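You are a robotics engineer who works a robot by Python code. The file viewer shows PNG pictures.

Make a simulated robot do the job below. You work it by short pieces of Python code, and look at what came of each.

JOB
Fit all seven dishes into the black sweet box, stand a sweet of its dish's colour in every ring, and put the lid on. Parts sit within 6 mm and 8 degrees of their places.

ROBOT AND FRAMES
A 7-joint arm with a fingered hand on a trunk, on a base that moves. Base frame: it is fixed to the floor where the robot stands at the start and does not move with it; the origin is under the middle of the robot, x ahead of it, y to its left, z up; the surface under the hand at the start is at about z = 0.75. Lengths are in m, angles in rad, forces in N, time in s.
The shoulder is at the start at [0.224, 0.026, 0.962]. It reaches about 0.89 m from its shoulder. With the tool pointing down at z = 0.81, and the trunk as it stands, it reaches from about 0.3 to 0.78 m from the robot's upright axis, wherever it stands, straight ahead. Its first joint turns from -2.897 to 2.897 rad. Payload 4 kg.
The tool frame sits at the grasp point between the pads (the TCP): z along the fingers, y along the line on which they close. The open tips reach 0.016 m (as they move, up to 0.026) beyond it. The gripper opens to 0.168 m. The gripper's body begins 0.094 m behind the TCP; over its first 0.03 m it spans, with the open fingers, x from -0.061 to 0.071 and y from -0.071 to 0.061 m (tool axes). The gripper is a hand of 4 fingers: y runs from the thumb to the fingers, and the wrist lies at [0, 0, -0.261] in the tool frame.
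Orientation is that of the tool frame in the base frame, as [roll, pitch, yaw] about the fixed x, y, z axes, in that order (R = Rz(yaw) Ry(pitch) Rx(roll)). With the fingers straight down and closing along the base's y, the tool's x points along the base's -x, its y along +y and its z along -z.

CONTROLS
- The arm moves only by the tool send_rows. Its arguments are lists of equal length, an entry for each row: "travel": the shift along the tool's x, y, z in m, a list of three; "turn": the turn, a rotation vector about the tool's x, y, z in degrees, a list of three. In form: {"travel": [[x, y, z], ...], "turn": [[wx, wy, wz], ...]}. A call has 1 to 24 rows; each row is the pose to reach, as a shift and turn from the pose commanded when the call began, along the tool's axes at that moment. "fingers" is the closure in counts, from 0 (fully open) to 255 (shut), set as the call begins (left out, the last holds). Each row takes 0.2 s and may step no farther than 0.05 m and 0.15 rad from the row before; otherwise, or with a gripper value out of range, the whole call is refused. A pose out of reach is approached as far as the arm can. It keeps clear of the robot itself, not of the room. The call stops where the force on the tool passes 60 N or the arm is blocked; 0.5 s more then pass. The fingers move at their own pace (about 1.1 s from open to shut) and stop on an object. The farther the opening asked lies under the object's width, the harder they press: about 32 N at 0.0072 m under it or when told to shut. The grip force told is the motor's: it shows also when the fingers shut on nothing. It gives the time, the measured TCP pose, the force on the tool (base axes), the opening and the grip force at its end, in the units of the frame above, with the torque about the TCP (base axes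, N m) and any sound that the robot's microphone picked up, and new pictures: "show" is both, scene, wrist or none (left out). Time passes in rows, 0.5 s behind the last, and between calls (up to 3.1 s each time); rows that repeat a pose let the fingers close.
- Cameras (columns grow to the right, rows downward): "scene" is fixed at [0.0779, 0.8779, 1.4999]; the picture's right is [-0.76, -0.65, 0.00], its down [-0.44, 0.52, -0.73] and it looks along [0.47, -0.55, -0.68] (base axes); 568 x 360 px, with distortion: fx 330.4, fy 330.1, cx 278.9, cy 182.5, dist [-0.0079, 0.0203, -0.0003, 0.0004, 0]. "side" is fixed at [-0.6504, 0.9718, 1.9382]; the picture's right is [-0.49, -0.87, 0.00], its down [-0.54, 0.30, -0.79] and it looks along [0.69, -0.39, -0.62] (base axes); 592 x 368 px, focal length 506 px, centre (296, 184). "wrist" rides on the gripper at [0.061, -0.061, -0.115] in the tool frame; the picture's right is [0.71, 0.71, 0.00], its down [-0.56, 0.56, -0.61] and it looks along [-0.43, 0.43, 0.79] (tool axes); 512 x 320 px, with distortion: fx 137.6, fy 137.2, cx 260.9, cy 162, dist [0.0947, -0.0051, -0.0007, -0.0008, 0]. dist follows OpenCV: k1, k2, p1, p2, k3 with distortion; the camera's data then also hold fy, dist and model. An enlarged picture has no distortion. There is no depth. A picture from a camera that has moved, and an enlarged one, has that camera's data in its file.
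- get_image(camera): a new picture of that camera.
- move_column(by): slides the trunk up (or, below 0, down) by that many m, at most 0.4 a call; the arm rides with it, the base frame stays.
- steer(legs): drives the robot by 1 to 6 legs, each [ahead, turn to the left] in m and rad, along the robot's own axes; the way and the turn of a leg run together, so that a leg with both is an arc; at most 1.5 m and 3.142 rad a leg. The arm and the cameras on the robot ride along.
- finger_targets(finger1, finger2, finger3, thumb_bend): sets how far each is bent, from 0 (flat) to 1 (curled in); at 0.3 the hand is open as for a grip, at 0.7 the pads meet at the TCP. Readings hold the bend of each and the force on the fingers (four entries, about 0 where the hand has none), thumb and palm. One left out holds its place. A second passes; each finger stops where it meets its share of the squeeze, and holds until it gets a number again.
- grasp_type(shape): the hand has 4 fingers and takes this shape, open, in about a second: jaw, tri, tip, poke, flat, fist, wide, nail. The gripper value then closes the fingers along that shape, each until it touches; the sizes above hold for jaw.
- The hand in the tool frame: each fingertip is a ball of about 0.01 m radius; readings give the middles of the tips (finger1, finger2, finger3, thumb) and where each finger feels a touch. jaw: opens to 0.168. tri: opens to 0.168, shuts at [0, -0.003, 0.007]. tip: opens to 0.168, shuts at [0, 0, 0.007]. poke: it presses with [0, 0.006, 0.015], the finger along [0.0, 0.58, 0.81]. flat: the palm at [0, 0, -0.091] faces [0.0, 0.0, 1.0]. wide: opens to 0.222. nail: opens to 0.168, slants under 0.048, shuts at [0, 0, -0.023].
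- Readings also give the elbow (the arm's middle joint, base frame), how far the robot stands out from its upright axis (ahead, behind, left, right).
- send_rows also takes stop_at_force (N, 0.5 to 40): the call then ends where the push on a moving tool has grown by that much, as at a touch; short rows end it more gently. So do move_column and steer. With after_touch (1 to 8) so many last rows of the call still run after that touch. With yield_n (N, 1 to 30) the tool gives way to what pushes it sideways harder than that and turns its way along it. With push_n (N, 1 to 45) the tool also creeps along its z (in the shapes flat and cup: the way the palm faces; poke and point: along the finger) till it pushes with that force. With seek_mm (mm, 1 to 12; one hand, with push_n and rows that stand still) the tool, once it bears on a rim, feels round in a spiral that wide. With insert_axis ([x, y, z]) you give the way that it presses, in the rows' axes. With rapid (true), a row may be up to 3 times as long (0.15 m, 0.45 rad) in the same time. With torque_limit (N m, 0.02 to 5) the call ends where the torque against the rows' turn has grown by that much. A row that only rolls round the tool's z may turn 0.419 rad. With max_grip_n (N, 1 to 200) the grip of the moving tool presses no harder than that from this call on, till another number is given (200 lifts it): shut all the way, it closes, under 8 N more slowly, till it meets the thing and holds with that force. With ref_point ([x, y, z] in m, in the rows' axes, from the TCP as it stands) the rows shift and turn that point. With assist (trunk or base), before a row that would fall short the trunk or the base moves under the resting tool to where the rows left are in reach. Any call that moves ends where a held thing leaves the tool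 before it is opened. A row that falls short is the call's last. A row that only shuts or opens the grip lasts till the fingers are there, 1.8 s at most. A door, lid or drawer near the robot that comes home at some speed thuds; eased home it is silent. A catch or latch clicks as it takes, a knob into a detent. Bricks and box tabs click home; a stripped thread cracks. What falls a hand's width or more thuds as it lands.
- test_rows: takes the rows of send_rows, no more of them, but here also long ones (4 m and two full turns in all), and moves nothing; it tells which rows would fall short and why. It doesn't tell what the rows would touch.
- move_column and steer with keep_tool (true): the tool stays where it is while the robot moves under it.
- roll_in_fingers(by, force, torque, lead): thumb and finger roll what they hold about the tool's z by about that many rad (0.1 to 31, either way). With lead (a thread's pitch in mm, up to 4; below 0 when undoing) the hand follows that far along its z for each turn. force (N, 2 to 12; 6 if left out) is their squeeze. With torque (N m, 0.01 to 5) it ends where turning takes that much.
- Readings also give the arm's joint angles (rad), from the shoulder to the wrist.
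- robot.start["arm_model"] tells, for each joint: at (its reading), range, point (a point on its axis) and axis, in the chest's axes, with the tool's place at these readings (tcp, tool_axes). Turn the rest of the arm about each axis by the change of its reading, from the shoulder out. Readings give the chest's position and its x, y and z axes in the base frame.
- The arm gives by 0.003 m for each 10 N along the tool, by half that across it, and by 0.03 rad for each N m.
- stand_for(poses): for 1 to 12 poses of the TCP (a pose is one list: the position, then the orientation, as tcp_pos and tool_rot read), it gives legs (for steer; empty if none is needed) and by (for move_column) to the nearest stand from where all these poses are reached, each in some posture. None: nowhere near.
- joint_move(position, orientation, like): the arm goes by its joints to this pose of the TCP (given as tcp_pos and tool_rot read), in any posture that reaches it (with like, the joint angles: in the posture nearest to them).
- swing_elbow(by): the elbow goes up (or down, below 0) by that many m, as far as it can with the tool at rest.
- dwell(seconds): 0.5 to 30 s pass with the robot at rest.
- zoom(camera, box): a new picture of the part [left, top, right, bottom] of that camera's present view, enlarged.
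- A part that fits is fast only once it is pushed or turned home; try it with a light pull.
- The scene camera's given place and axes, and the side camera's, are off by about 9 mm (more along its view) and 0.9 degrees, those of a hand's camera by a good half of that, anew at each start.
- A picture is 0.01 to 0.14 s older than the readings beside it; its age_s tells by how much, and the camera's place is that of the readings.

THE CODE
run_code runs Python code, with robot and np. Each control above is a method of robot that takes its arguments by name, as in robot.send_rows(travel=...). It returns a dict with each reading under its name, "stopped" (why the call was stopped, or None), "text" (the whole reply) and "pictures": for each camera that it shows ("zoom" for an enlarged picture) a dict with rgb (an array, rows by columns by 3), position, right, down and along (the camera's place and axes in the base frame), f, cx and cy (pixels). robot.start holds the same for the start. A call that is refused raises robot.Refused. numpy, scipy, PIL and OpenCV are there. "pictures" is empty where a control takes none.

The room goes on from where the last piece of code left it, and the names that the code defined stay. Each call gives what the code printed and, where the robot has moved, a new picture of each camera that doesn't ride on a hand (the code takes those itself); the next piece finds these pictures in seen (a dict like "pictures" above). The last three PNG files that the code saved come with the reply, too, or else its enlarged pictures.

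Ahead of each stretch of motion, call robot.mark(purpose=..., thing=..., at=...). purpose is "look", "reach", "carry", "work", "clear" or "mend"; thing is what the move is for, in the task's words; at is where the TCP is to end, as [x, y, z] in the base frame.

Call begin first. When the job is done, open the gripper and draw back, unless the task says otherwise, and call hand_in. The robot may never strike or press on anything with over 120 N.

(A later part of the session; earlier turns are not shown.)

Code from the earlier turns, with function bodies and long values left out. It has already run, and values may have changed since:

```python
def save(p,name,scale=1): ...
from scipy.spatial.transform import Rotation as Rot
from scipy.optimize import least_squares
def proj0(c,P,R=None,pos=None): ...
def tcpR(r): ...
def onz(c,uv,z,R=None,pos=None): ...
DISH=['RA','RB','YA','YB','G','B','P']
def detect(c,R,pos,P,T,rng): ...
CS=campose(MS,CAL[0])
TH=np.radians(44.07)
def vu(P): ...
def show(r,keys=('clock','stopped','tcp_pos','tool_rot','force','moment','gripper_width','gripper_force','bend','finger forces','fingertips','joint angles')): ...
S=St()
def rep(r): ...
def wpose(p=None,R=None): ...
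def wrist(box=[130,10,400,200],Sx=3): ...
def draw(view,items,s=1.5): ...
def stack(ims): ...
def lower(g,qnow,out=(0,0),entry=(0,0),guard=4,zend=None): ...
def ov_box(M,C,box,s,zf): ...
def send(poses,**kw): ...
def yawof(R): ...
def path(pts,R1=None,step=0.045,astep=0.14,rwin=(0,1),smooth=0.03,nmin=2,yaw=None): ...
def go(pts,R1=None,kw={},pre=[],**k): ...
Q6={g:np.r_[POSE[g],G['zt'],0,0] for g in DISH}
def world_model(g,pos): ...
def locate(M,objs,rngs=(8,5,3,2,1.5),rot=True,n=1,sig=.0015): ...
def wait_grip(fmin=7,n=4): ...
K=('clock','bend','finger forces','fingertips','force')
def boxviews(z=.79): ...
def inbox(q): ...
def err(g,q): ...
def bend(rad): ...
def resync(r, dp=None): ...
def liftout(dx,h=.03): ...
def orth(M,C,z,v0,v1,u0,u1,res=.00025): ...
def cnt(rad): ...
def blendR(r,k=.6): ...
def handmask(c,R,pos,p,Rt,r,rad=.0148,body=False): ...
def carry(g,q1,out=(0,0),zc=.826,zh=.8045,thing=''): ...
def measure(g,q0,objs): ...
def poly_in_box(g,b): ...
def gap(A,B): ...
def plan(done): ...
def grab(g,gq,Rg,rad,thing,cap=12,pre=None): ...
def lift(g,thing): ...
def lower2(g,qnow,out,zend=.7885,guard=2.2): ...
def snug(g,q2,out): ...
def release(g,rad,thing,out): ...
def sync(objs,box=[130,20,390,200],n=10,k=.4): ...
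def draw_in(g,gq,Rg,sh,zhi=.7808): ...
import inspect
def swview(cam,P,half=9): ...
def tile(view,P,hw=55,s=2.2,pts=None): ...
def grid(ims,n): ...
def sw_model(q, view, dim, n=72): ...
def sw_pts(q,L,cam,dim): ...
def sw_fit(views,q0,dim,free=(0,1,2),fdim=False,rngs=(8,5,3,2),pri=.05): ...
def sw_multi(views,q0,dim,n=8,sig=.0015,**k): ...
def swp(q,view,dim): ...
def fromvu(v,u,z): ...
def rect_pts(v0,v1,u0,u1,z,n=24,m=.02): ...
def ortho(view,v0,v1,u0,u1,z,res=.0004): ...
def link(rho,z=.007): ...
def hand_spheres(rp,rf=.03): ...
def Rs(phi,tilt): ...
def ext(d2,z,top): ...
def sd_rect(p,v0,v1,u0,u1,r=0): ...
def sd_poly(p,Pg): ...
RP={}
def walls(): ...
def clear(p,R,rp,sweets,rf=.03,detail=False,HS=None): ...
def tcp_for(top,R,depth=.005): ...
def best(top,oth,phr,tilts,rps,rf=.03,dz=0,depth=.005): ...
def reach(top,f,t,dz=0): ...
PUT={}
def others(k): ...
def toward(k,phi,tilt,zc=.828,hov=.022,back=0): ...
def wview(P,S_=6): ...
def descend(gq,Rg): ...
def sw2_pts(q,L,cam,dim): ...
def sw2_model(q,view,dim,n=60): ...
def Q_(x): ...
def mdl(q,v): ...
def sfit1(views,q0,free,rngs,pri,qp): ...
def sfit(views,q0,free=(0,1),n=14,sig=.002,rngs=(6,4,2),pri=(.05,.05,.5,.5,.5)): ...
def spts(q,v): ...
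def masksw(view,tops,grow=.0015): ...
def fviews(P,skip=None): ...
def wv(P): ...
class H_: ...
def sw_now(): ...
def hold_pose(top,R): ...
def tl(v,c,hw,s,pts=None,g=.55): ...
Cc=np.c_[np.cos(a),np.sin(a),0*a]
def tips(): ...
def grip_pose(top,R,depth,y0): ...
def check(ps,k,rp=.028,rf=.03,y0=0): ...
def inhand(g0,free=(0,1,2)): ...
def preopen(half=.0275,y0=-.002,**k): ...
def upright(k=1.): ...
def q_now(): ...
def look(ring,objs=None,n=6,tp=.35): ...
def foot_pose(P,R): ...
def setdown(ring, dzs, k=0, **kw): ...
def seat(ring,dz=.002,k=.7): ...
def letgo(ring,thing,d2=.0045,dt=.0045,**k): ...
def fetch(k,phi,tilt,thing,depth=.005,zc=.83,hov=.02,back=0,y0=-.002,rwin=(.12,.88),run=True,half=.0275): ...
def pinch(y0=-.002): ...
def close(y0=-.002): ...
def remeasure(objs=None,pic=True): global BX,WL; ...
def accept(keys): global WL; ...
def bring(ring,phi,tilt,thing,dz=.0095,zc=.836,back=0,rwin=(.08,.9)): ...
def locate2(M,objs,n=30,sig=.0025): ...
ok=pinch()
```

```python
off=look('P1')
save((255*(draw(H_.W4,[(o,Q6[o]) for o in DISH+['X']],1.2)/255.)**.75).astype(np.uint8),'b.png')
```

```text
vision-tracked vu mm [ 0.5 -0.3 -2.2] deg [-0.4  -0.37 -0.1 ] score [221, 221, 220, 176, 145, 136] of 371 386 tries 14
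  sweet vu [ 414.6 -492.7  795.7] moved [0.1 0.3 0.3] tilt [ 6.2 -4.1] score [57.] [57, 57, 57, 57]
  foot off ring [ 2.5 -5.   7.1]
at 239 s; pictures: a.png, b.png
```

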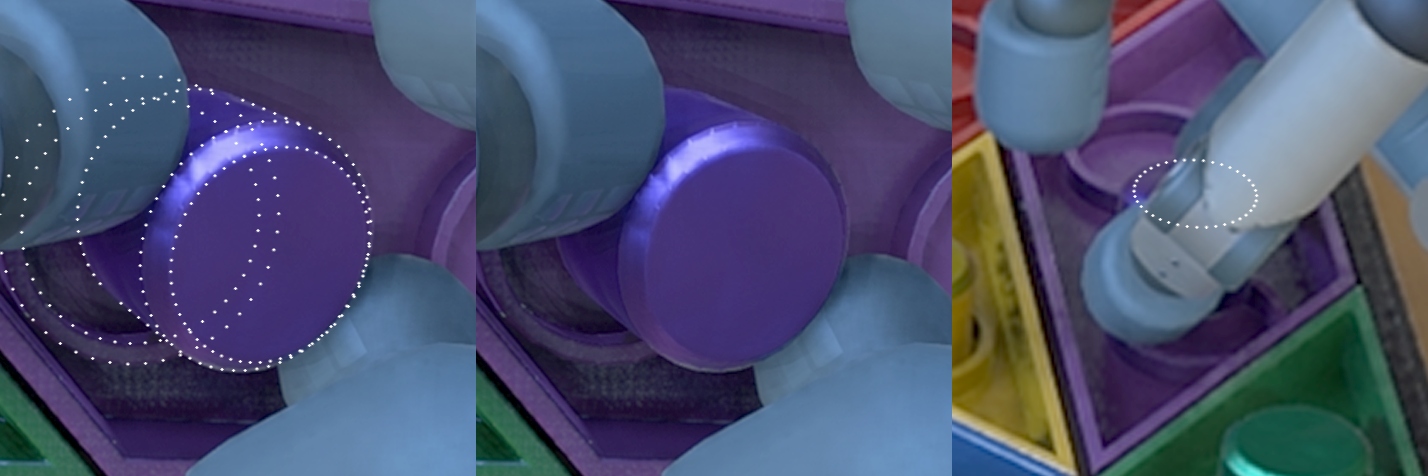

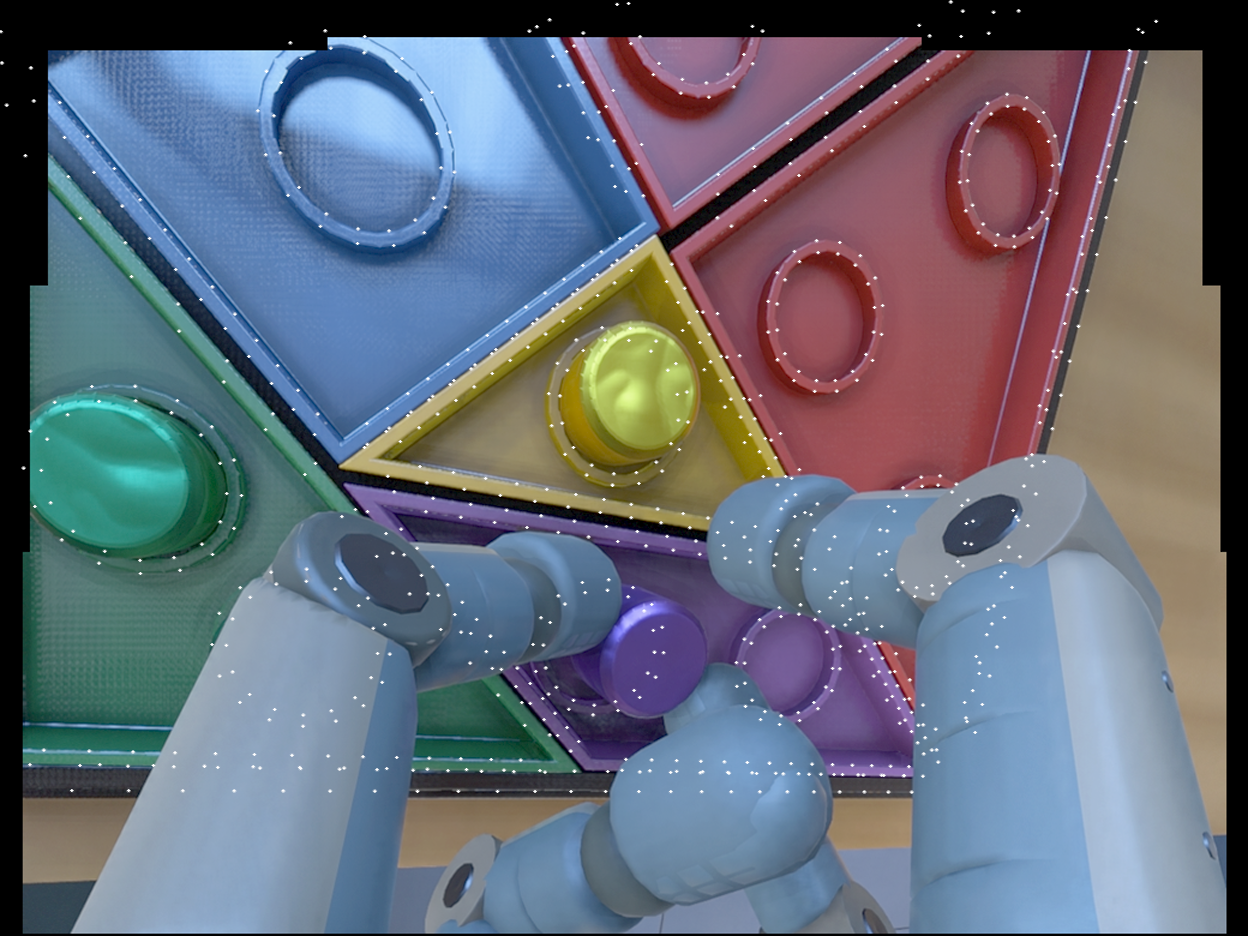

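```python
src2=inspect.getsource(locate2).replace("x=np.r_[0,0,0,rs.randn(3)*sig*[1,1,.6]*(i>0)]","x=np.r_[0,0,0,rs.randn(3)*sig*[1,1,.8]*(i>0)]\n        if i>=10 and i%2==0: x=np.r_[0,0,0,max(best,key=lambda t:t[0])[1][3:]+rs.randn(3)*.0014]").replace('n=30','n=44')
exec(src2)
r=setdown('P1',(.0078,.0076,.0072,.007),k=.75)
off=look('P1')
```

```text
clock=240.1; bend=[0.58, 0.63, 1.0, 0.65]; finger forces=[0.0, 2.5, 0.1, 0.0, 2.5, 0.0]; fingertips=[[0.0338, -0.0005, 0.007], [0.0001, 0.0232, 0.0083], [0.023, -0.0002, -0.0528], [-0.0004, -0.0185, 0.0058]]; force=[-0.2, 0.0, 0.4]; stopped=None; tcp_pos=[0.6277, -0.0594, 0.7932]
   >> touch: [-, [0.0005, 0.0163, 0.0081], -, [-0.0002, -0.0099, 0.0067]]
   >> joints allow a turn about the tool's z of: [2.443, -3.665]
  vision-tracked vu mm [0.2 0.3 0. ] deg [-0.04  0.16 -0.02] score [234, 231, 231, 124, 119, 105] of 352 371 tries 8
  sweet vu [ 413.3 -485.8  795.7] moved [-0. -0.  0.] tilt [ 1.7 -1. ] score [60.] [60, 60, 60, 60]
  foot off ring [0.2 0.3 7.1]
at 240 s; pictures: scene, side, a.png
```

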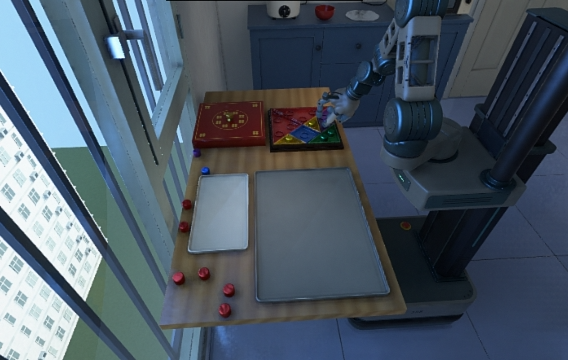

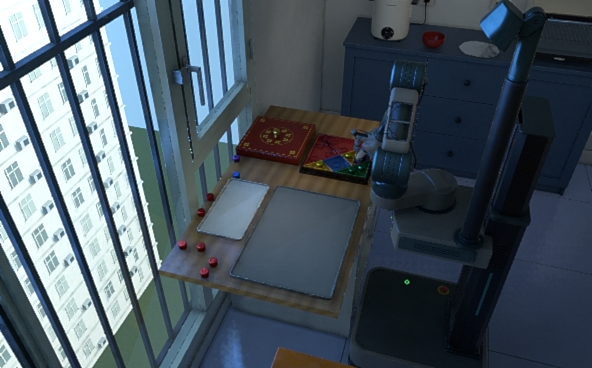

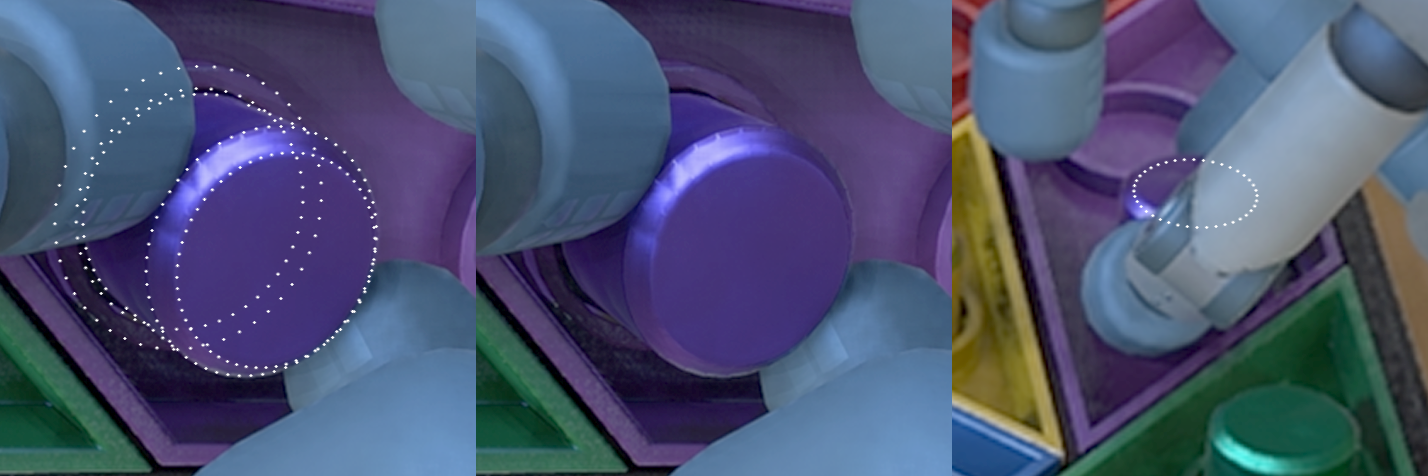

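```python
def finish(ring,thing,dz=.0018,**k):
    off=seat(ring,dz,k=0)
    if np.linalg.norm(off[:2])<.0015 and off[2]<.0036: letgo(ring,thing,**k);return True
    print('not let go')
finish('P1','purple sweet',d2=.004,dt=.004)
```

```text
clock=241.5; bend=[0.58, 0.63, 1.0, 0.65]; finger forces=[0.0, 2.7, 0.1, 0.0, 2.3, 0.0]; fingertips=[[0.0338, -0.0005, 0.007], [-0.0002, 0.0241, 0.0086], [0.023, -0.0002, -0.0528], [-0.0004, -0.0185, 0.0058]]; force=[0.1, -0.8, -0.2]; stopped=None; tcp_pos=[0.6282, -0.0587, 0.7877]
   >> touch: [-, [-0.0011, 0.0161, 0.0086], -, [-0.0002, -0.0091, 0.0067]]
   >> joints allow a turn about the tool's z of: [2.443, -3.665]
  vision-tracked vu mm [ 0.1 -0.  -0.3] deg [0.05 0.04 0.02] score [217, 217, 217, 116, 112, 94] of 339 352 tries 8
  sweet vu [ 413.  -486.4  790.3] moved [0.1 0.2 0.1] tilt [ 1.7 -0.8] score [61.] [61, 61, 61, 61]
  foot off ring [-0.2 -0.3  1.6]
clock=242.8; bend=[0.58, 0.6, 1.0, 0.64]; finger forces=[0.0, 0.0, 0.0, 0.0, 0.0, 0.0]; fingertips=[[0.0338, -0.0005, 0.007], [-0.0003, 0.0296, 0.0074], [0.023, -0.0002, -0.0528], [0.0, -0.0222, 0.0071]]; force=[0.1, 0.0, 0.7]
   >> mean force: [-0.12, 0.1, 0.0]
  sweet vu [ 413.4 -485.6  789.4] moved [-0.1 -0.1 -0.3] tilt [-0.7  0.6] score [75.] [75, 74, 74, 74]
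  off ring [-0.1 -0.1  0.7]
at 243 s; pictures: scene, side, a.png
```

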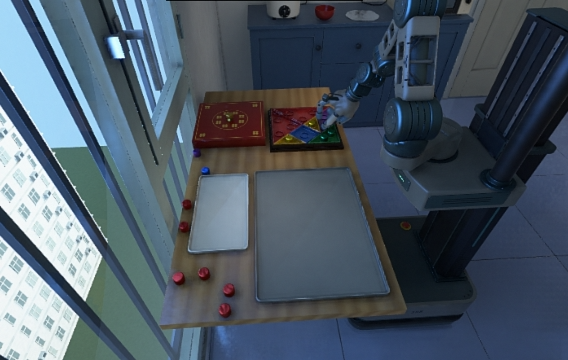

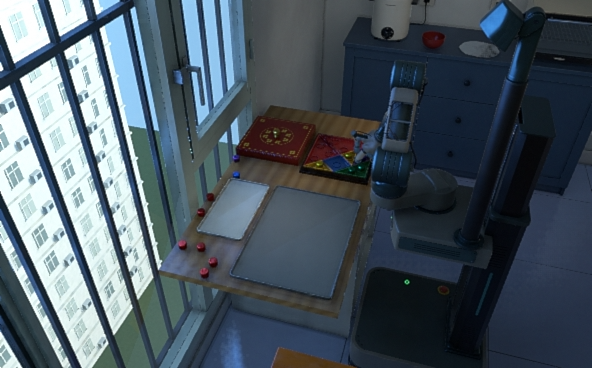

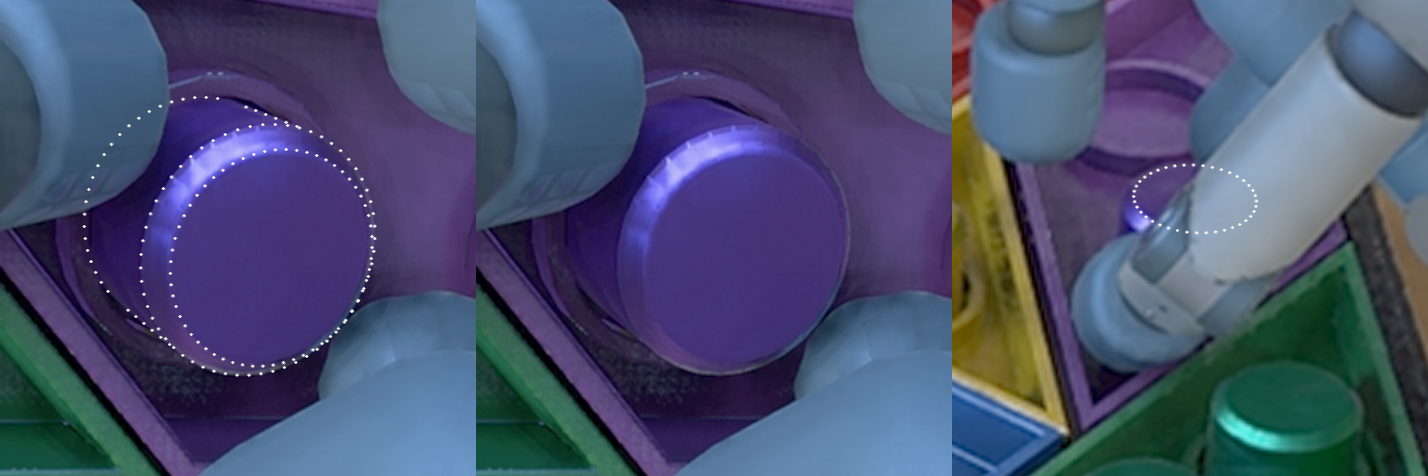

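```python
ok=fetch('r5',32,30,'red sweet',depth=.0056,zc=.835)
```

```text
least clearance 7.4 mm table 1 row 0 of 1
  least clearance 17.6 mm r6 3 row 19 of 20
clock=247.4; bend=[0.58, 0.61, 1.0, 0.64]; finger forces=[0.0, 0.1, 0.0, 0.0, 0.0, 0.0]; fingertips=[[0.0338, -0.0005, 0.007], [-0.0002, 0.0291, 0.0065], [0.023, -0.0002, -0.0528], [0.0, -0.0222, 0.0071]]; force=[-0.2, 0.6, -0.2]; stopped=None
   >> joints allow a turn about the tool's z of: [1.571, -4.538]
  reading-tracked mm [-1.2 -5.   0.8] [ 0.15 -0.43 -0.08]
clock=248.3; fingertips=[[0.0338, -0.0005, 0.007], [0.0001, 0.0249, 0.0068], [0.023, -0.0002, -0.0528], [-0.0001, -0.0295, 0.0065]]
   >> mean force: [0.13, -0.07, -0.26]
  sweet vu [762.1 179.2 769.4] moved [ 2.9 -3.  -4.9] tilt [0. 0.] score [83.] [82, 82, 48, 37]
at 248 s; pictures: scene, side, a.png, b.png
```

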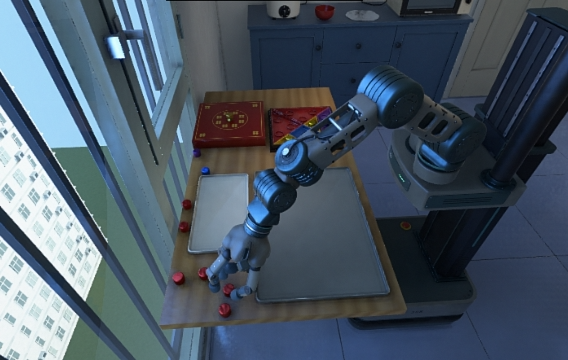

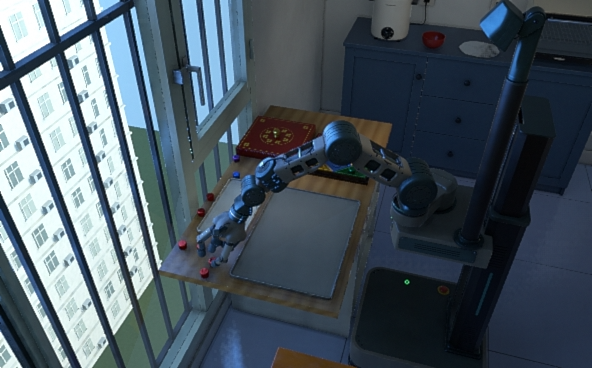

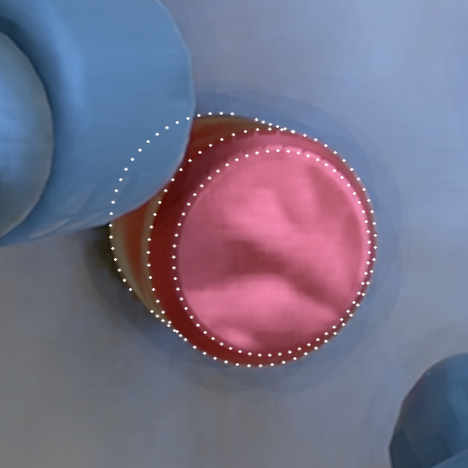

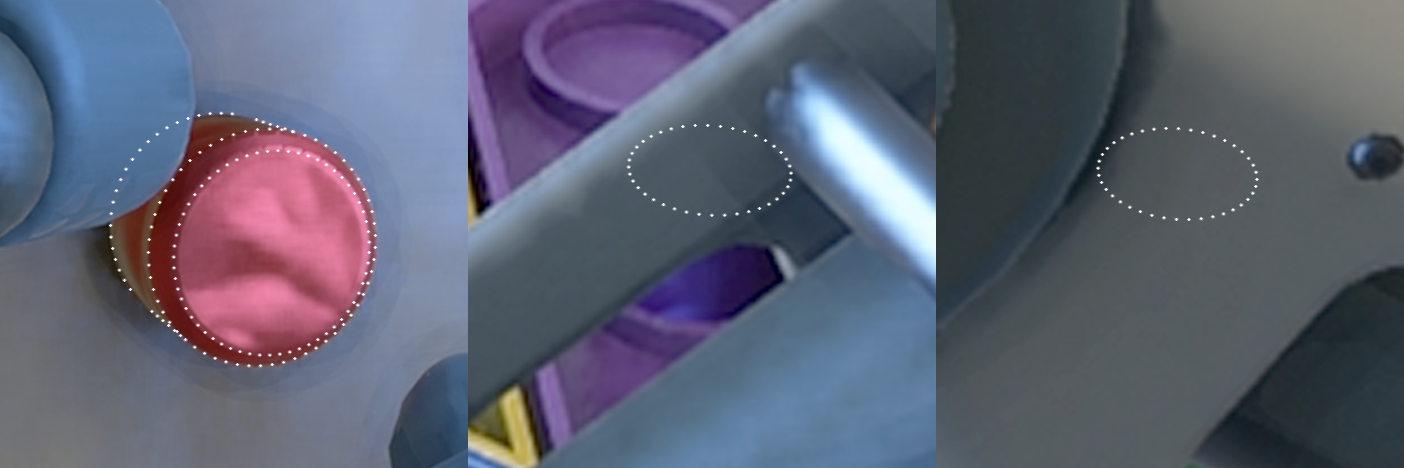

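```python
ok=pinch();print(ok)
if ok: off=bring('RB2',-108,30,'red sweet',dz=.0135,zc=.842)
```

```text
clock=249.6; bend=[0.58, 0.63, 1.0, 0.6]; finger forces=[0.1, 0.0, 0.0, 0.1, 0.0, 0.0]; fingertips=[[0.0338, -0.0005, 0.007], [0.0001, 0.0249, 0.0068], [0.023, -0.0002, -0.0528], [0.0, -0.0304, 0.0066]]; force=[0.0, -0.3, 0.2]
   >> joints allow a turn about the tool's z of: [1.571, -4.538]
clock=250.9; bend=[0.58, 0.63, 1.0, 0.66]; finger forces=[0.1, 2.5, 0.1, 0.1, 2.7, 0.0]; fingertips=[[0.0338, -0.0005, 0.007], [0.0001, 0.0212, 0.0083], [0.023, -0.0002, -0.0528], [-0.0002, -0.02, 0.0073]]; force=[-0.3, 0.3, 1.4]; tcp_pos=[0.4239, 0.6523, 0.7722]
   >> mean force: [-0.42, -0.22, 0.16]
   >> touch: [-, [-0.0003, 0.014, 0.0083], -, [0.0009, -0.012, 0.0082]]
  sweet vu [761.7 178.4 773.5] moved [ 1.1 -1.6 -0.8] tilt [0.6 0.6] score [74.] [73, 72, 72, 37]
  in hand [2.5 2.5 2.9]
True
  least clearance 6.2 mm walls 3 row 0 of 1
  least clearance 12.8 mm walls 3 row 33 of 34
clock=255.5; bend=[0.58, 0.63, 1.0, 0.66]; finger forces=[0.1, 1.6, 0.0, 0.0, 1.4, 0.1]; fingertips=[[0.0338, -0.0005, 0.007], [0.0, 0.0228, 0.0092], [0.023, -0.0002, -0.0528], [-0.0002, -0.02, 0.0073]]; force=[0.3, 0.4, -0.2]; stopped=None
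   >> touch: [-, [0.0008, 0.0155, 0.0088], -, [0.0008, -0.012, 0.0088]]
   >> out of reach, approached as far as the arm can: row 1 (row 1: the arm can't take that pose from this posture; short by 0.011 m and 0.07 rad)
   >> joints allow a turn about the tool's z of: [2.967, -3.142]
  reading-tracked mm [-201.6  359.2   32.6] [   0.14   -0.39 -110.75]
  vision-tracked vu mm [ 0.3  1.6 -1.7] deg [ 0.   -0.01  0.61] score [9, 8, 8, 8, 8, 8] of 17 226 tries 44
  sweet vu [ 546.3 -574.8  799.9] moved [-0.9 -0.4 -0.7] tilt [-2.3 -1.3] score [72.] [71, 71, 68, 67]
  foot off ring [-1.2  5.3 11.2]
at 255 s; pictures: scene, side, a.png
```

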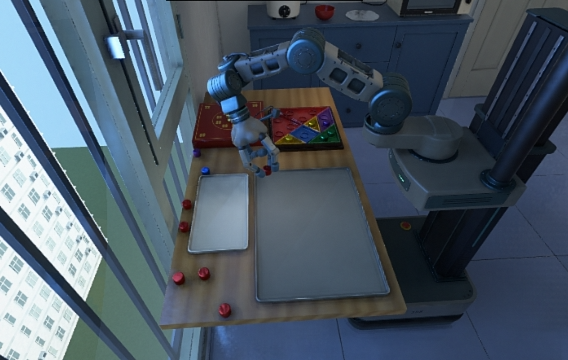

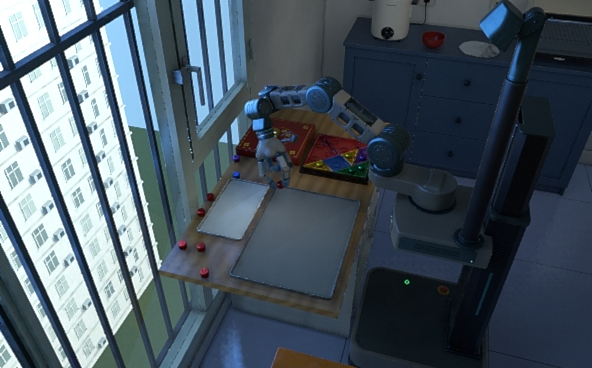

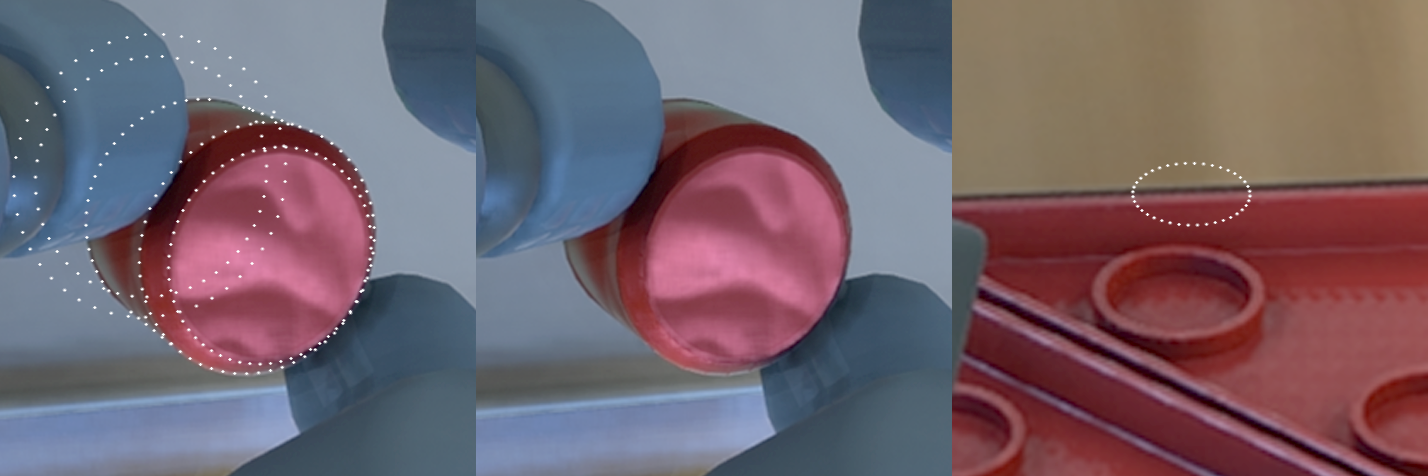

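```python
r=S.r;show(r);print(r['text'][-600:])
S.p=np.array(r['tcp_pos']);S.R=tcpR(r);print(vu(S.p),yawof(S.R)+180,S.R[:,2])
srcp=inspect.getsource(path).replace("un=lambda a:(a+275)%360-275","un=lambda a:(a+330)%360-330");exec(srcp)
def trial(ps):
    o=[];idx=np.unique(np.linspace(0,len(ps)-1,min(len(ps),24)).round().astype(int))
    t=robot.test_rows(travel=[(S.R.T@(ps[i][0]-S.p)).tolist() for i in idx],turn=[np.degrees(Rot.from_matrix(S.R.T@ps[i][1]).as_rotvec()).tolist() for i in idx])['text'];return t
for ring,f in [('RB2',72),('RB1',90),('RB0',108),('RB1',0),('RA0',18),('RB2',-108)]:
    Rp=Rs(f,30);ph=foot_pose(RP[ring]+[0,0,.0125],Rp)
    ps=path([np.r_[ph[:2],.842],ph],Rp,smooth=.028,rwin=(0,.85));print(ring,f,len(ps),trial(ps)[:400])
```

```text
clock=255.5; stopped=None; tcp_pos=[0.5967, 0.3272, 0.8361]; tool_rot=[3.138, -0.521, -3.047]; force=[0.3, 0.4, -0.2]; moment=[0.0, -0.01, 0.0]; gripper_width=0.0247; gripper_force=2.0; bend=[0.58, 0.63, 1.0, 0.66]; finger forces=[0.1, 1.6, 0.0, 0.0, 1.4, 0.1]; fingertips=[[0.0338, -0.0005, 0.007], [0.0, 0.0228, 0.0092], [0.023, -0.0002, -0.0528], [-0.0002, -0.02, 0.0073]]; joint angles=[0.112, 0.124, 0.97, 1.112, -1.408, 1.351, 0.22]
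   >> touch: [-, [0.0008, 0.0155, 0.0088], -, [0.0008, -0.012, 0.0088]]
   >> out of reach, approached as far as the arm can: row 1 (row 1: the arm can't take that pose from this posture; short by 0.011 m and 0.07 rad)
   >> joints allow a turn about the tool's z of: [2.967, -3.142]
0.0155, 0.0088], -, [0.0008, -0.012, 0.0088]]
joint angles: [0.112, 0.124, 0.97, 1.112, -1.408, 1.351, 0.22]
elbow: [0.5803, 0.1671, 1.141]
out of reach, approached as far as the arm can: row 1 (row 1: the arm can't take that pose from this posture; short by 0.011 m and 0.07 rad)
joints allow a turn about the tool's z of: [2.967, -3.142]
trunk travel left (down, up): [-0.507, 0.083]
robot x, y, heading: [0.2026, -0.0953, 0.77]
stands out: [0.74, 0.258, 0.267, 0.267]
chest position: [0.2008, -0.0967, 1.0229]
chest axes: [[0.7185, 0.6955, -0.0002], [-0.6955, 0.7185, -0.0002], [0.0, 0.0003, 1.0]]
[ 0.6563 -0.1799  0.8361] 141.2473011685129 [-0.4959 -0.0434 -0.8673]
RB2 72 14 every row is in reach
fingertips at the last pose, as now bent (base frame): [[0.782, -0.011, 0.814], [0.815, -0.027, 0.796], [0.799, -0.047, 0.861], [0.777, -0.047, 0.797]]
RB1 90 12 every row is in reach
fingertips at the last pose, as now bent (base frame): [[0.709, -0.016, 0.814], [0.745, -0.02, 0.796], [0.736, -0.044, 0.861], [0.715, -0.051, 0.797]]
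RB0 108 14 every row is in reach
fingertips at the last pose, as now bent (base frame): [[0.702, -0.09, 0.814], [0.738, -0.083, 0.795], [0.737, -0.108, 0.861], [0.719, -0.121, 0.797]]
RB1 0 22 every row is in reach
fingertips at the last pose, as now bent (base frame): [[0.749, -0.013, 0.814], [0.745, -0.049, 0.795], [0.721, -0.04, 0.861], [0.714, -0.019, 0.797]]
RA0 18 19 every row is in reach
fingertips at the last pose, as now bent (base frame): [[0.812, 0.059, 0.814], [0.819, 0.023, 0.796], [0.794, 0.024, 0.861], [0.781, 0.043, 0.797]]
RB2 -108 35 would fall short: row 17, 18, 19, 20, 21, 22, 23, 24 (row 17: the arm can't take that pose from this posture; short by 0.012 m and 3.211 rad; another posture of the arm reaches the last pose; with assist the robot looks for a place from which the rows are in reach)
fingertips at the last pose, as now bent (base frame): [[0.811, -0.061, 0.814], [0.778, -0.045, 0.795], [0.794, -0.025, 0.861], [0.816
at 255 s; pictures: scene, side
```

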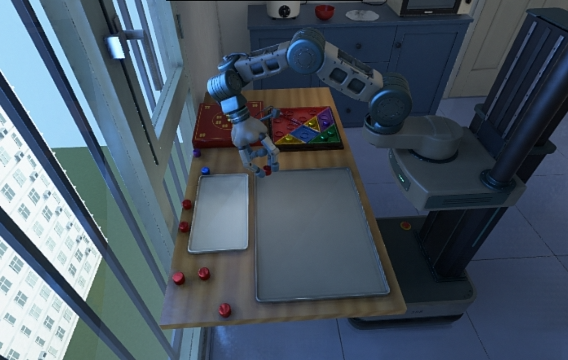

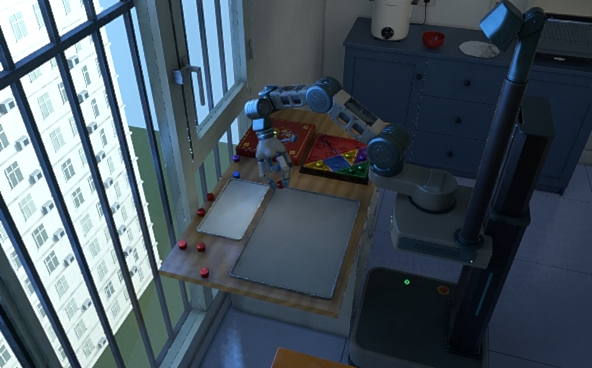

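```python
def go(pts,R1=None,kw={},pre=[],**k):
    ps=path(pts,R1,**k);t=trial(ps)
    if not t.startswith('every row'): raise RuntimeError(t)
    nc=int(np.ceil(len(ps)/24));m=int(np.ceil(len(ps)/nc))
    while ps:
        r=send(ps[:m],**kw);ps=ps[m:]
        if r['stopped'] or 'out of reach' in r['text']: S.p=np.array(r['tcp_pos']);S.R=tcpR(r);raise RuntimeError(r['text'])
    return r
Rp=Rs(72,30);ph=foot_pose(RP['RB2']+[0,0,.0135],Rp);pts=[np.r_[ph[:2],.842],ph];kw=dict(smooth=.028,rwin=(0,.85))
ps=path(pts,Rp,**kw);check(ps,'r5',.0215,H_.rf,.0015)
for a in (-6,6):
    R2=Rot.from_rotvec(np.radians(a)*np.cross([0,0,1],Rp[:,1])).as_matrix()@Rp;print(trial(ps+[(ph-[0,0,.014],R2)])[:100].split('\n')[0])
robot.mark(purpose='carry',thing='red sweet',at=(ph-[0,0,.0115]).tolist())
r=go(pts,Rp,**kw);rep(r);blendR(r,.5)
off=look('RB2')
```

```text
least clearance 13.2 mm walls 1 row 13 of 14
every row is in reach
every row is in reach
Traceback (most recent call last):
  File "code151", line 14, in <module>
    r=go(pts,Rp,**kw);rep(r);blendR(r,.5)
  File "code151", line 7, in go
    if r['stopped'] or 'out of reach' in r['text']: S.p=np.array(r['tcp_pos']);S.R=tcpR(r);raise RuntimeError(r['text'])
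                                                                                           ^^^^^^^^^^^^^^^^^^^^^^^^^^^^^
RuntimeError: clock: 257.2
tcp_pos: [0.6676, 0.1972, 0.838]
tool_rot: [3.137, -0.52, 2.791]
force: [0.2, 0.2, 0.6]
moment: [-0.04, -0.01, -0.02]
gripper_width: 0.0247
gripper_force: 0.0
shape: fingers
bend: [0.58, 0.65, 1.0, 0.65]
finger forces: [0.1, 0.0, 0.0, 0.1, 0.0, 0.0]
fingertips: [[0.0338, -0.0005, 0.007], [-0.0002, 0.0198, 0.0079], [0.023, -0.0002, -0.0528], [-0.0002, -0.02, 0.0073]]
joint angles: [0.759, -0.342, 0.726, 1.511, -0.934, 1.154, -0.044]
elbow: [0.5999, 0.0168, 1.1943]
joints allow a turn about the tool's z of: [3.316, -3.491]
trunk travel left (down, up): [-0.507, 0.083]
robot x, y, heading: [0.2027, -0.0952, 0.77]
stands out: [0.647, 0.259, 0.267, 0.331]
chest position: [0.202, -0.0972, 1.0221]
chest axes: [[0.7176, 0.6965, 0.0], [-0.6965, 0.7176, -0.0002], [-0.0001, 0.0002, 1.0]]
stopped in row 7: the held thing left the tool; the commanded pose is now the measured one
at 257 s; pictures: scene, side
```

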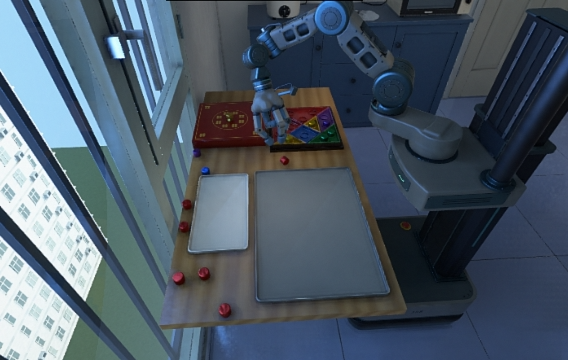

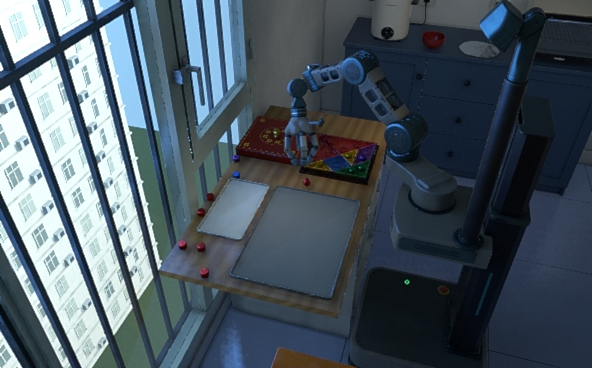

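```python
P=onz(robot.start['pictures']['scene'],(284.3,160.3),.765,*CS);print(vu(P))
V=[swview(c,P) for c in ('scene','side')]
save(np.hstack([tl(v,P,60,5,g=.65) for v in V]),'a.png')
```

```text
[ 0.591  -0.2919  0.765 ]
at 257 s; pictures: a.png
```

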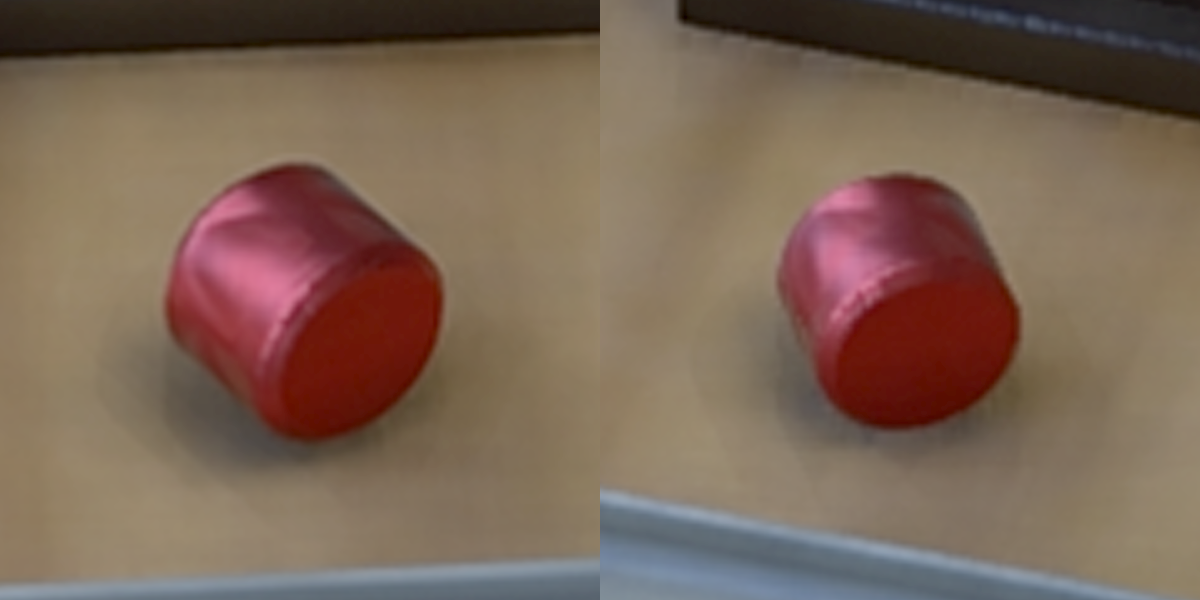

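```python
def lying_q(c,az):
    n=np.array([np.cos(TH+np.radians(az)),np.sin(TH+np.radians(az)),0]);return np.r_[c+n*.0102,(np.cross([0,0,1],n)*np.pi/2)[:2]]
def lfit(views,c0,az0,n=12,zfree=False):
    rs=np.random.RandomState(0);b=[]
    for i in range(n):
        x=(i>0)*rs.randn(4)*[1.5,1.5,1*zfree,1.5];Q=lambda x:lying_q(c0+x[:3]*.001*[1,1,zfree],az0+x[3]*4)
        for rng in (6,4,2):
            F=[mdl(Q(x),v) for v in views];D=[detect(*v,*f(Q(x)),rng) for v,f in zip(views,F)]
            x=least_squares(lambda x:np.concatenate([(np.sum((proj0(v[0],f(Q(x))[0],v[1],v[2])-e)*nn,1)*np.minimum(1,st/8))[ok] for v,f,(e,nn,ok,st) in zip(views,F,D)]+[x*[.05,.05,.4,.05]]),x,loss='cauchy',f_scale=max(.6,rng/4)).x
        sc=0
        for v,f in zip(views,F):
            P,T=f(Q(x));e,nn,ok,st=detect(*v,P,T,1.5);d=np.sum((proj0(v[0],P,v[1],v[2])-e)*nn,1);sc+=np.sum(ok*np.minimum(st/10,1)*np.exp(-d**2/.98))
        b.append((sc,x))
    b.sort(key=lambda t:-t[0]);x=b[0][1];c=c0+x[:3]*.001*[1,1,zfree];print('  centre',(vu(c)*1000).round(1),'az %.1f'%(az0+x[3]*4),[round(t[0]) for t in b[:5]]);return c,az0+x[3]*4
LC,LAZ=lfit(V,fromvu(.591,-.2905,.7678),125)
q=lying_q(LC,LAZ)
def face(q): return Rot.from_rotvec([q[3],q[4],0]).apply(Cc*.0114)+q[:3]
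save(np.hstack([tl(v,P,50,6,pts=np.vstack([spts(q,v),face(q)]),g=.65) for v in V]),'a.png')
print(vu(S.p),yawof(S.R)+180)
```

```text
centre [ 590.1 -287.4  767.8] az 122.8 [139, 139, 139, 139, 138]
[ 0.6168 -0.3227  0.838 ] 115.71177105445588
at 257 s; pictures: a.png
```

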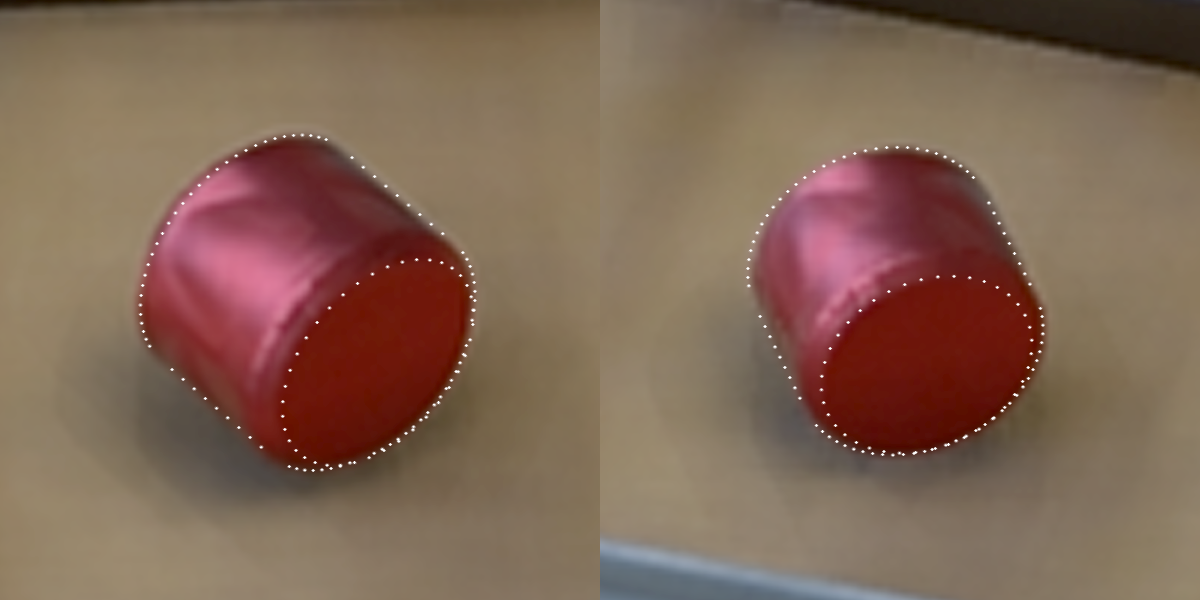

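```python
Rg=Rs(LAZ,0);nL=np.array([np.cos(TH+np.radians(LAZ)),np.sin(TH+np.radians(LAZ)),0])
gq=np.r_[(LC+nL*.001)[:2],.7724]-Rg@[0,-.002,0]
robot.mark(purpose='mend',thing='fallen red sweet',at=gq.tolist())
r=robot.finger_targets(finger1=bend(.027),finger2=bend(.0262),thumb_bend=bend(.031));S.r=r;H_.rf=.028
pts=[gq+[0,0,.055],gq+[0,0,.03]];kw=dict(smooth=.02,rwin=(0,.85))
check(path(pts,Rg,**kw),'r5',.029,.028);check([(gq+[0,0,.002],Rg)],'r5',.029,.028)
r=go(pts,Rg,kw=dict(max_grip_n=16),**kw);rep(r);blendR(r,.5)
M=wrist([110,20,410,240],Sx=4);masksw((M,*wpose()),list(PUT.values()),.003)
p_,Rt,R,pos=locate2(M,DISH+['X','L']);S.p,S.R=p_,Rt
W=wv(LC+[0,0,.005]);c,az=lfit([W],LC,LAZ);q=lying_q(c,az)
save(stack([tl(W,LC,130,2,pts=spts(q,W),g=.65),draw((M,R,pos),[(o,Q6[o]) for o in DISH+['X','L']],.8)]),'a.png')
```

```text
least clearance 25.0 mm btray 0 row 5 of 6
  least clearance 4.7 mm btray 0 row 0 of 1
clock=260.2; stopped=None; tcp_pos=[0.623, 0.2039, 0.8031]; tool_rot=[3.137, 0.002, 2.915]; force=[0.5, 0.0, -0.5]; moment=[0.0, 0.01, -0.01]; gripper_width=0.0282; gripper_force=0.0; bend=[0.61, 0.62, 1.0, 0.59]; finger forces=[0.1, 0.1, 0.0, 0.0, 0.0, 0.0]; fingertips=[[0.0272, -0.0004, 0.0079], [-0.0001, 0.026, 0.0069], [0.023, -0.0002, -0.0528], [0.0008, -0.0324, 0.0067]]; joint angles=[0.871, -1.014, 0.375, 2.037, -0.002, 0.726, -0.429]
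   >> joints allow a turn about the tool's z of: [3.665, -2.618]
  reading-tracked mm [-0.352  -2.1788  0.7   ] deg [ 0.2305 -0.171   0.1053] trunk [-0.507, 0.083]
  vision-tracked vu mm [-0.8  0.3  2. ] deg [ 0.15 -0.04  0.04] score [106, 106, 106, 74, 71, 67] of 146 174 tries 9
  centre [ 589.3 -287.   767.8] az 126.4 [41, 41, 37, 36, 34]
at 260 s; pictures: scene, side, a.png
```

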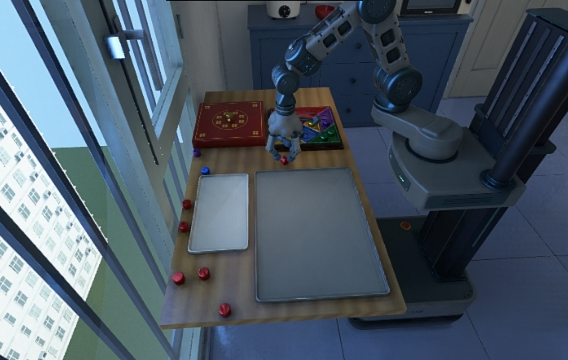

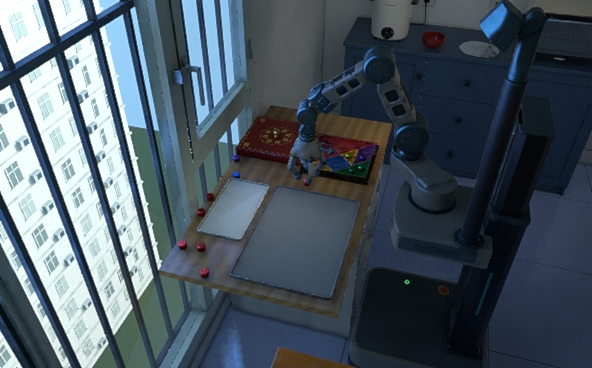

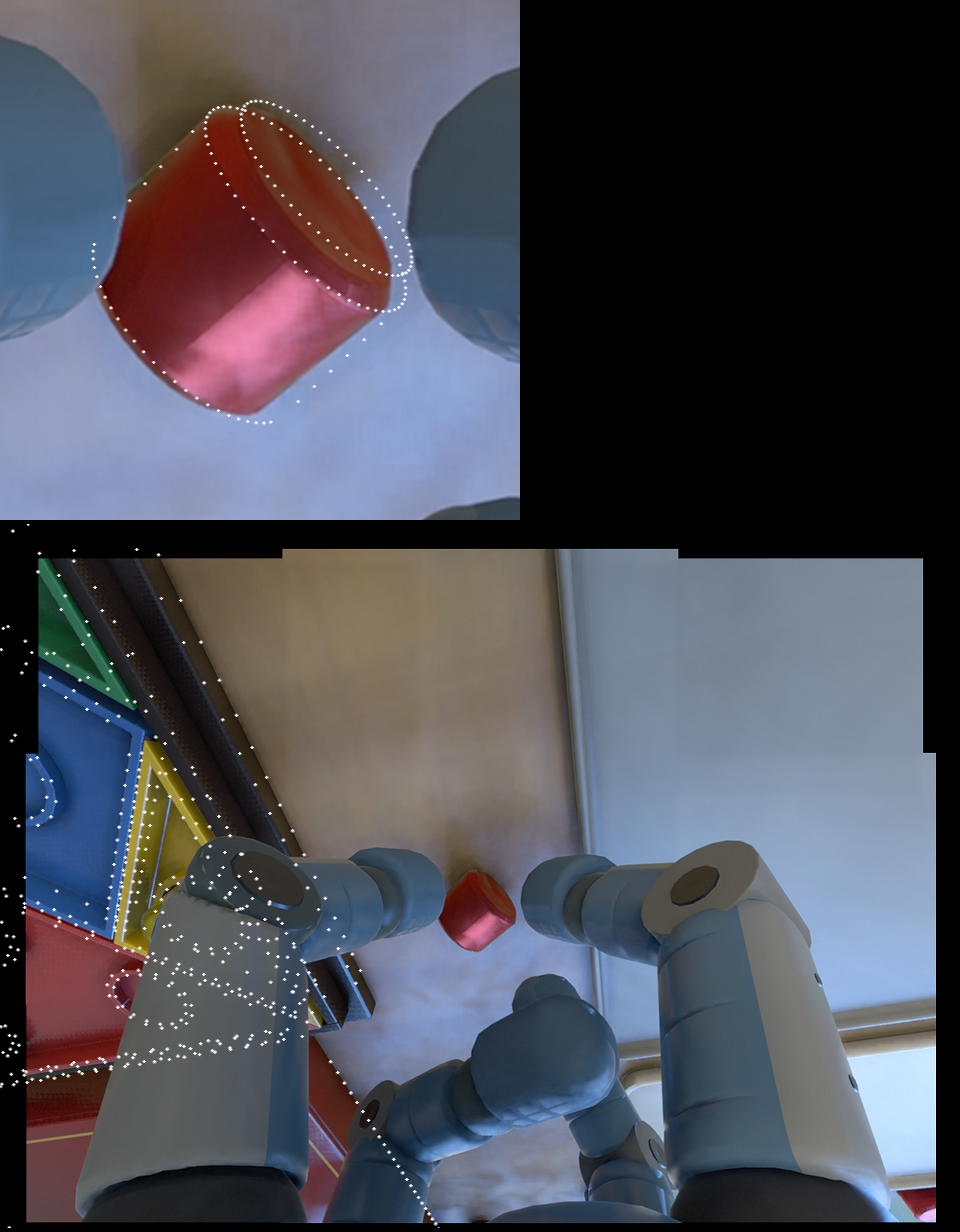

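```python
S.p=S.p+fromvu(.0006,.0002,0)
h=S.p[2]-gq[2];d=S.p-gq;d[2]=0
r=send([(gq+[0,0,h*a]+d*b,Rg) for a,b in ((.82,.4),(.55,.1),(.3,0),(.14,0))]);show(r,K)
r=send([(gq+[0,0,.002],Rg),(gq,Rg)],stop_at_force=2.5);show(r,K+('stopped','tcp_pos'))
if not r['stopped'] and max(r['finger forces'])<.4:
    r=robot.finger_targets(finger2=bend(.013),thumb_bend=bend(.0178));S.r=r;show(r,K)
V=[swview(c,LC) for c in ('scene','side')];W=wv(LC+[0,0,.005])
save(np.hstack([tl(W,LC,130,1.8,pts=spts(lying_q(LC,LAZ),W),g=.65)]+[tl(v,LC,78,3,g=.6) for v in V]),'a.png')
```

```text
clock=261.4; bend=[0.61, 0.62, 1.0, 0.59]; finger forces=[0.0, 0.1, 0.0, 0.0, 0.0, 0.1]; fingertips=[[0.0272, -0.0004, 0.0079], [-0.0001, 0.026, 0.0069], [0.023, -0.0002, -0.0528], [0.0008, -0.0324, 0.0067]]; force=[0.5, -0.1, 0.6]
   >> joints allow a turn about the tool's z of: [3.665, -2.618]
clock=262.3; bend=[0.61, 0.62, 1.0, 0.59]; finger forces=[0.0, 0.0, 0.0, 0.1, 0.0, 0.0]; fingertips=[[0.0272, -0.0004, 0.0079], [-0.0001, 0.026, 0.0069], [0.023, -0.0002, -0.0528], [0.0008, -0.0324, 0.0067]]; force=[0.5, -0.2, 0.1]; stopped=None; tcp_pos=[0.6236, 0.2042, 0.7714]
   >> joints allow a turn about the tool's z of: [3.665, -2.618]
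clock=263.6; bend=[0.61, 0.62, 1.0, 0.67]; finger forces=[0.0, 4.2, 0.1, 0.0, 7.1, 0.0]; fingertips=[[0.0272, -0.0004, 0.0079], [-0.0001, 0.0245, 0.0106], [0.023, -0.0002, -0.0528], [0.0004, -0.0155, 0.0078]]; force=[-1.3, -2.3, 4.4]
   >> mean force: [0.3, -0.31, 0.84]
   >> touch: [-, [-0.0006, 0.0173, 0.0095], -, [0.0002, -0.0094, 0.007]]
at 264 s; pictures: scene, side, a.png
```

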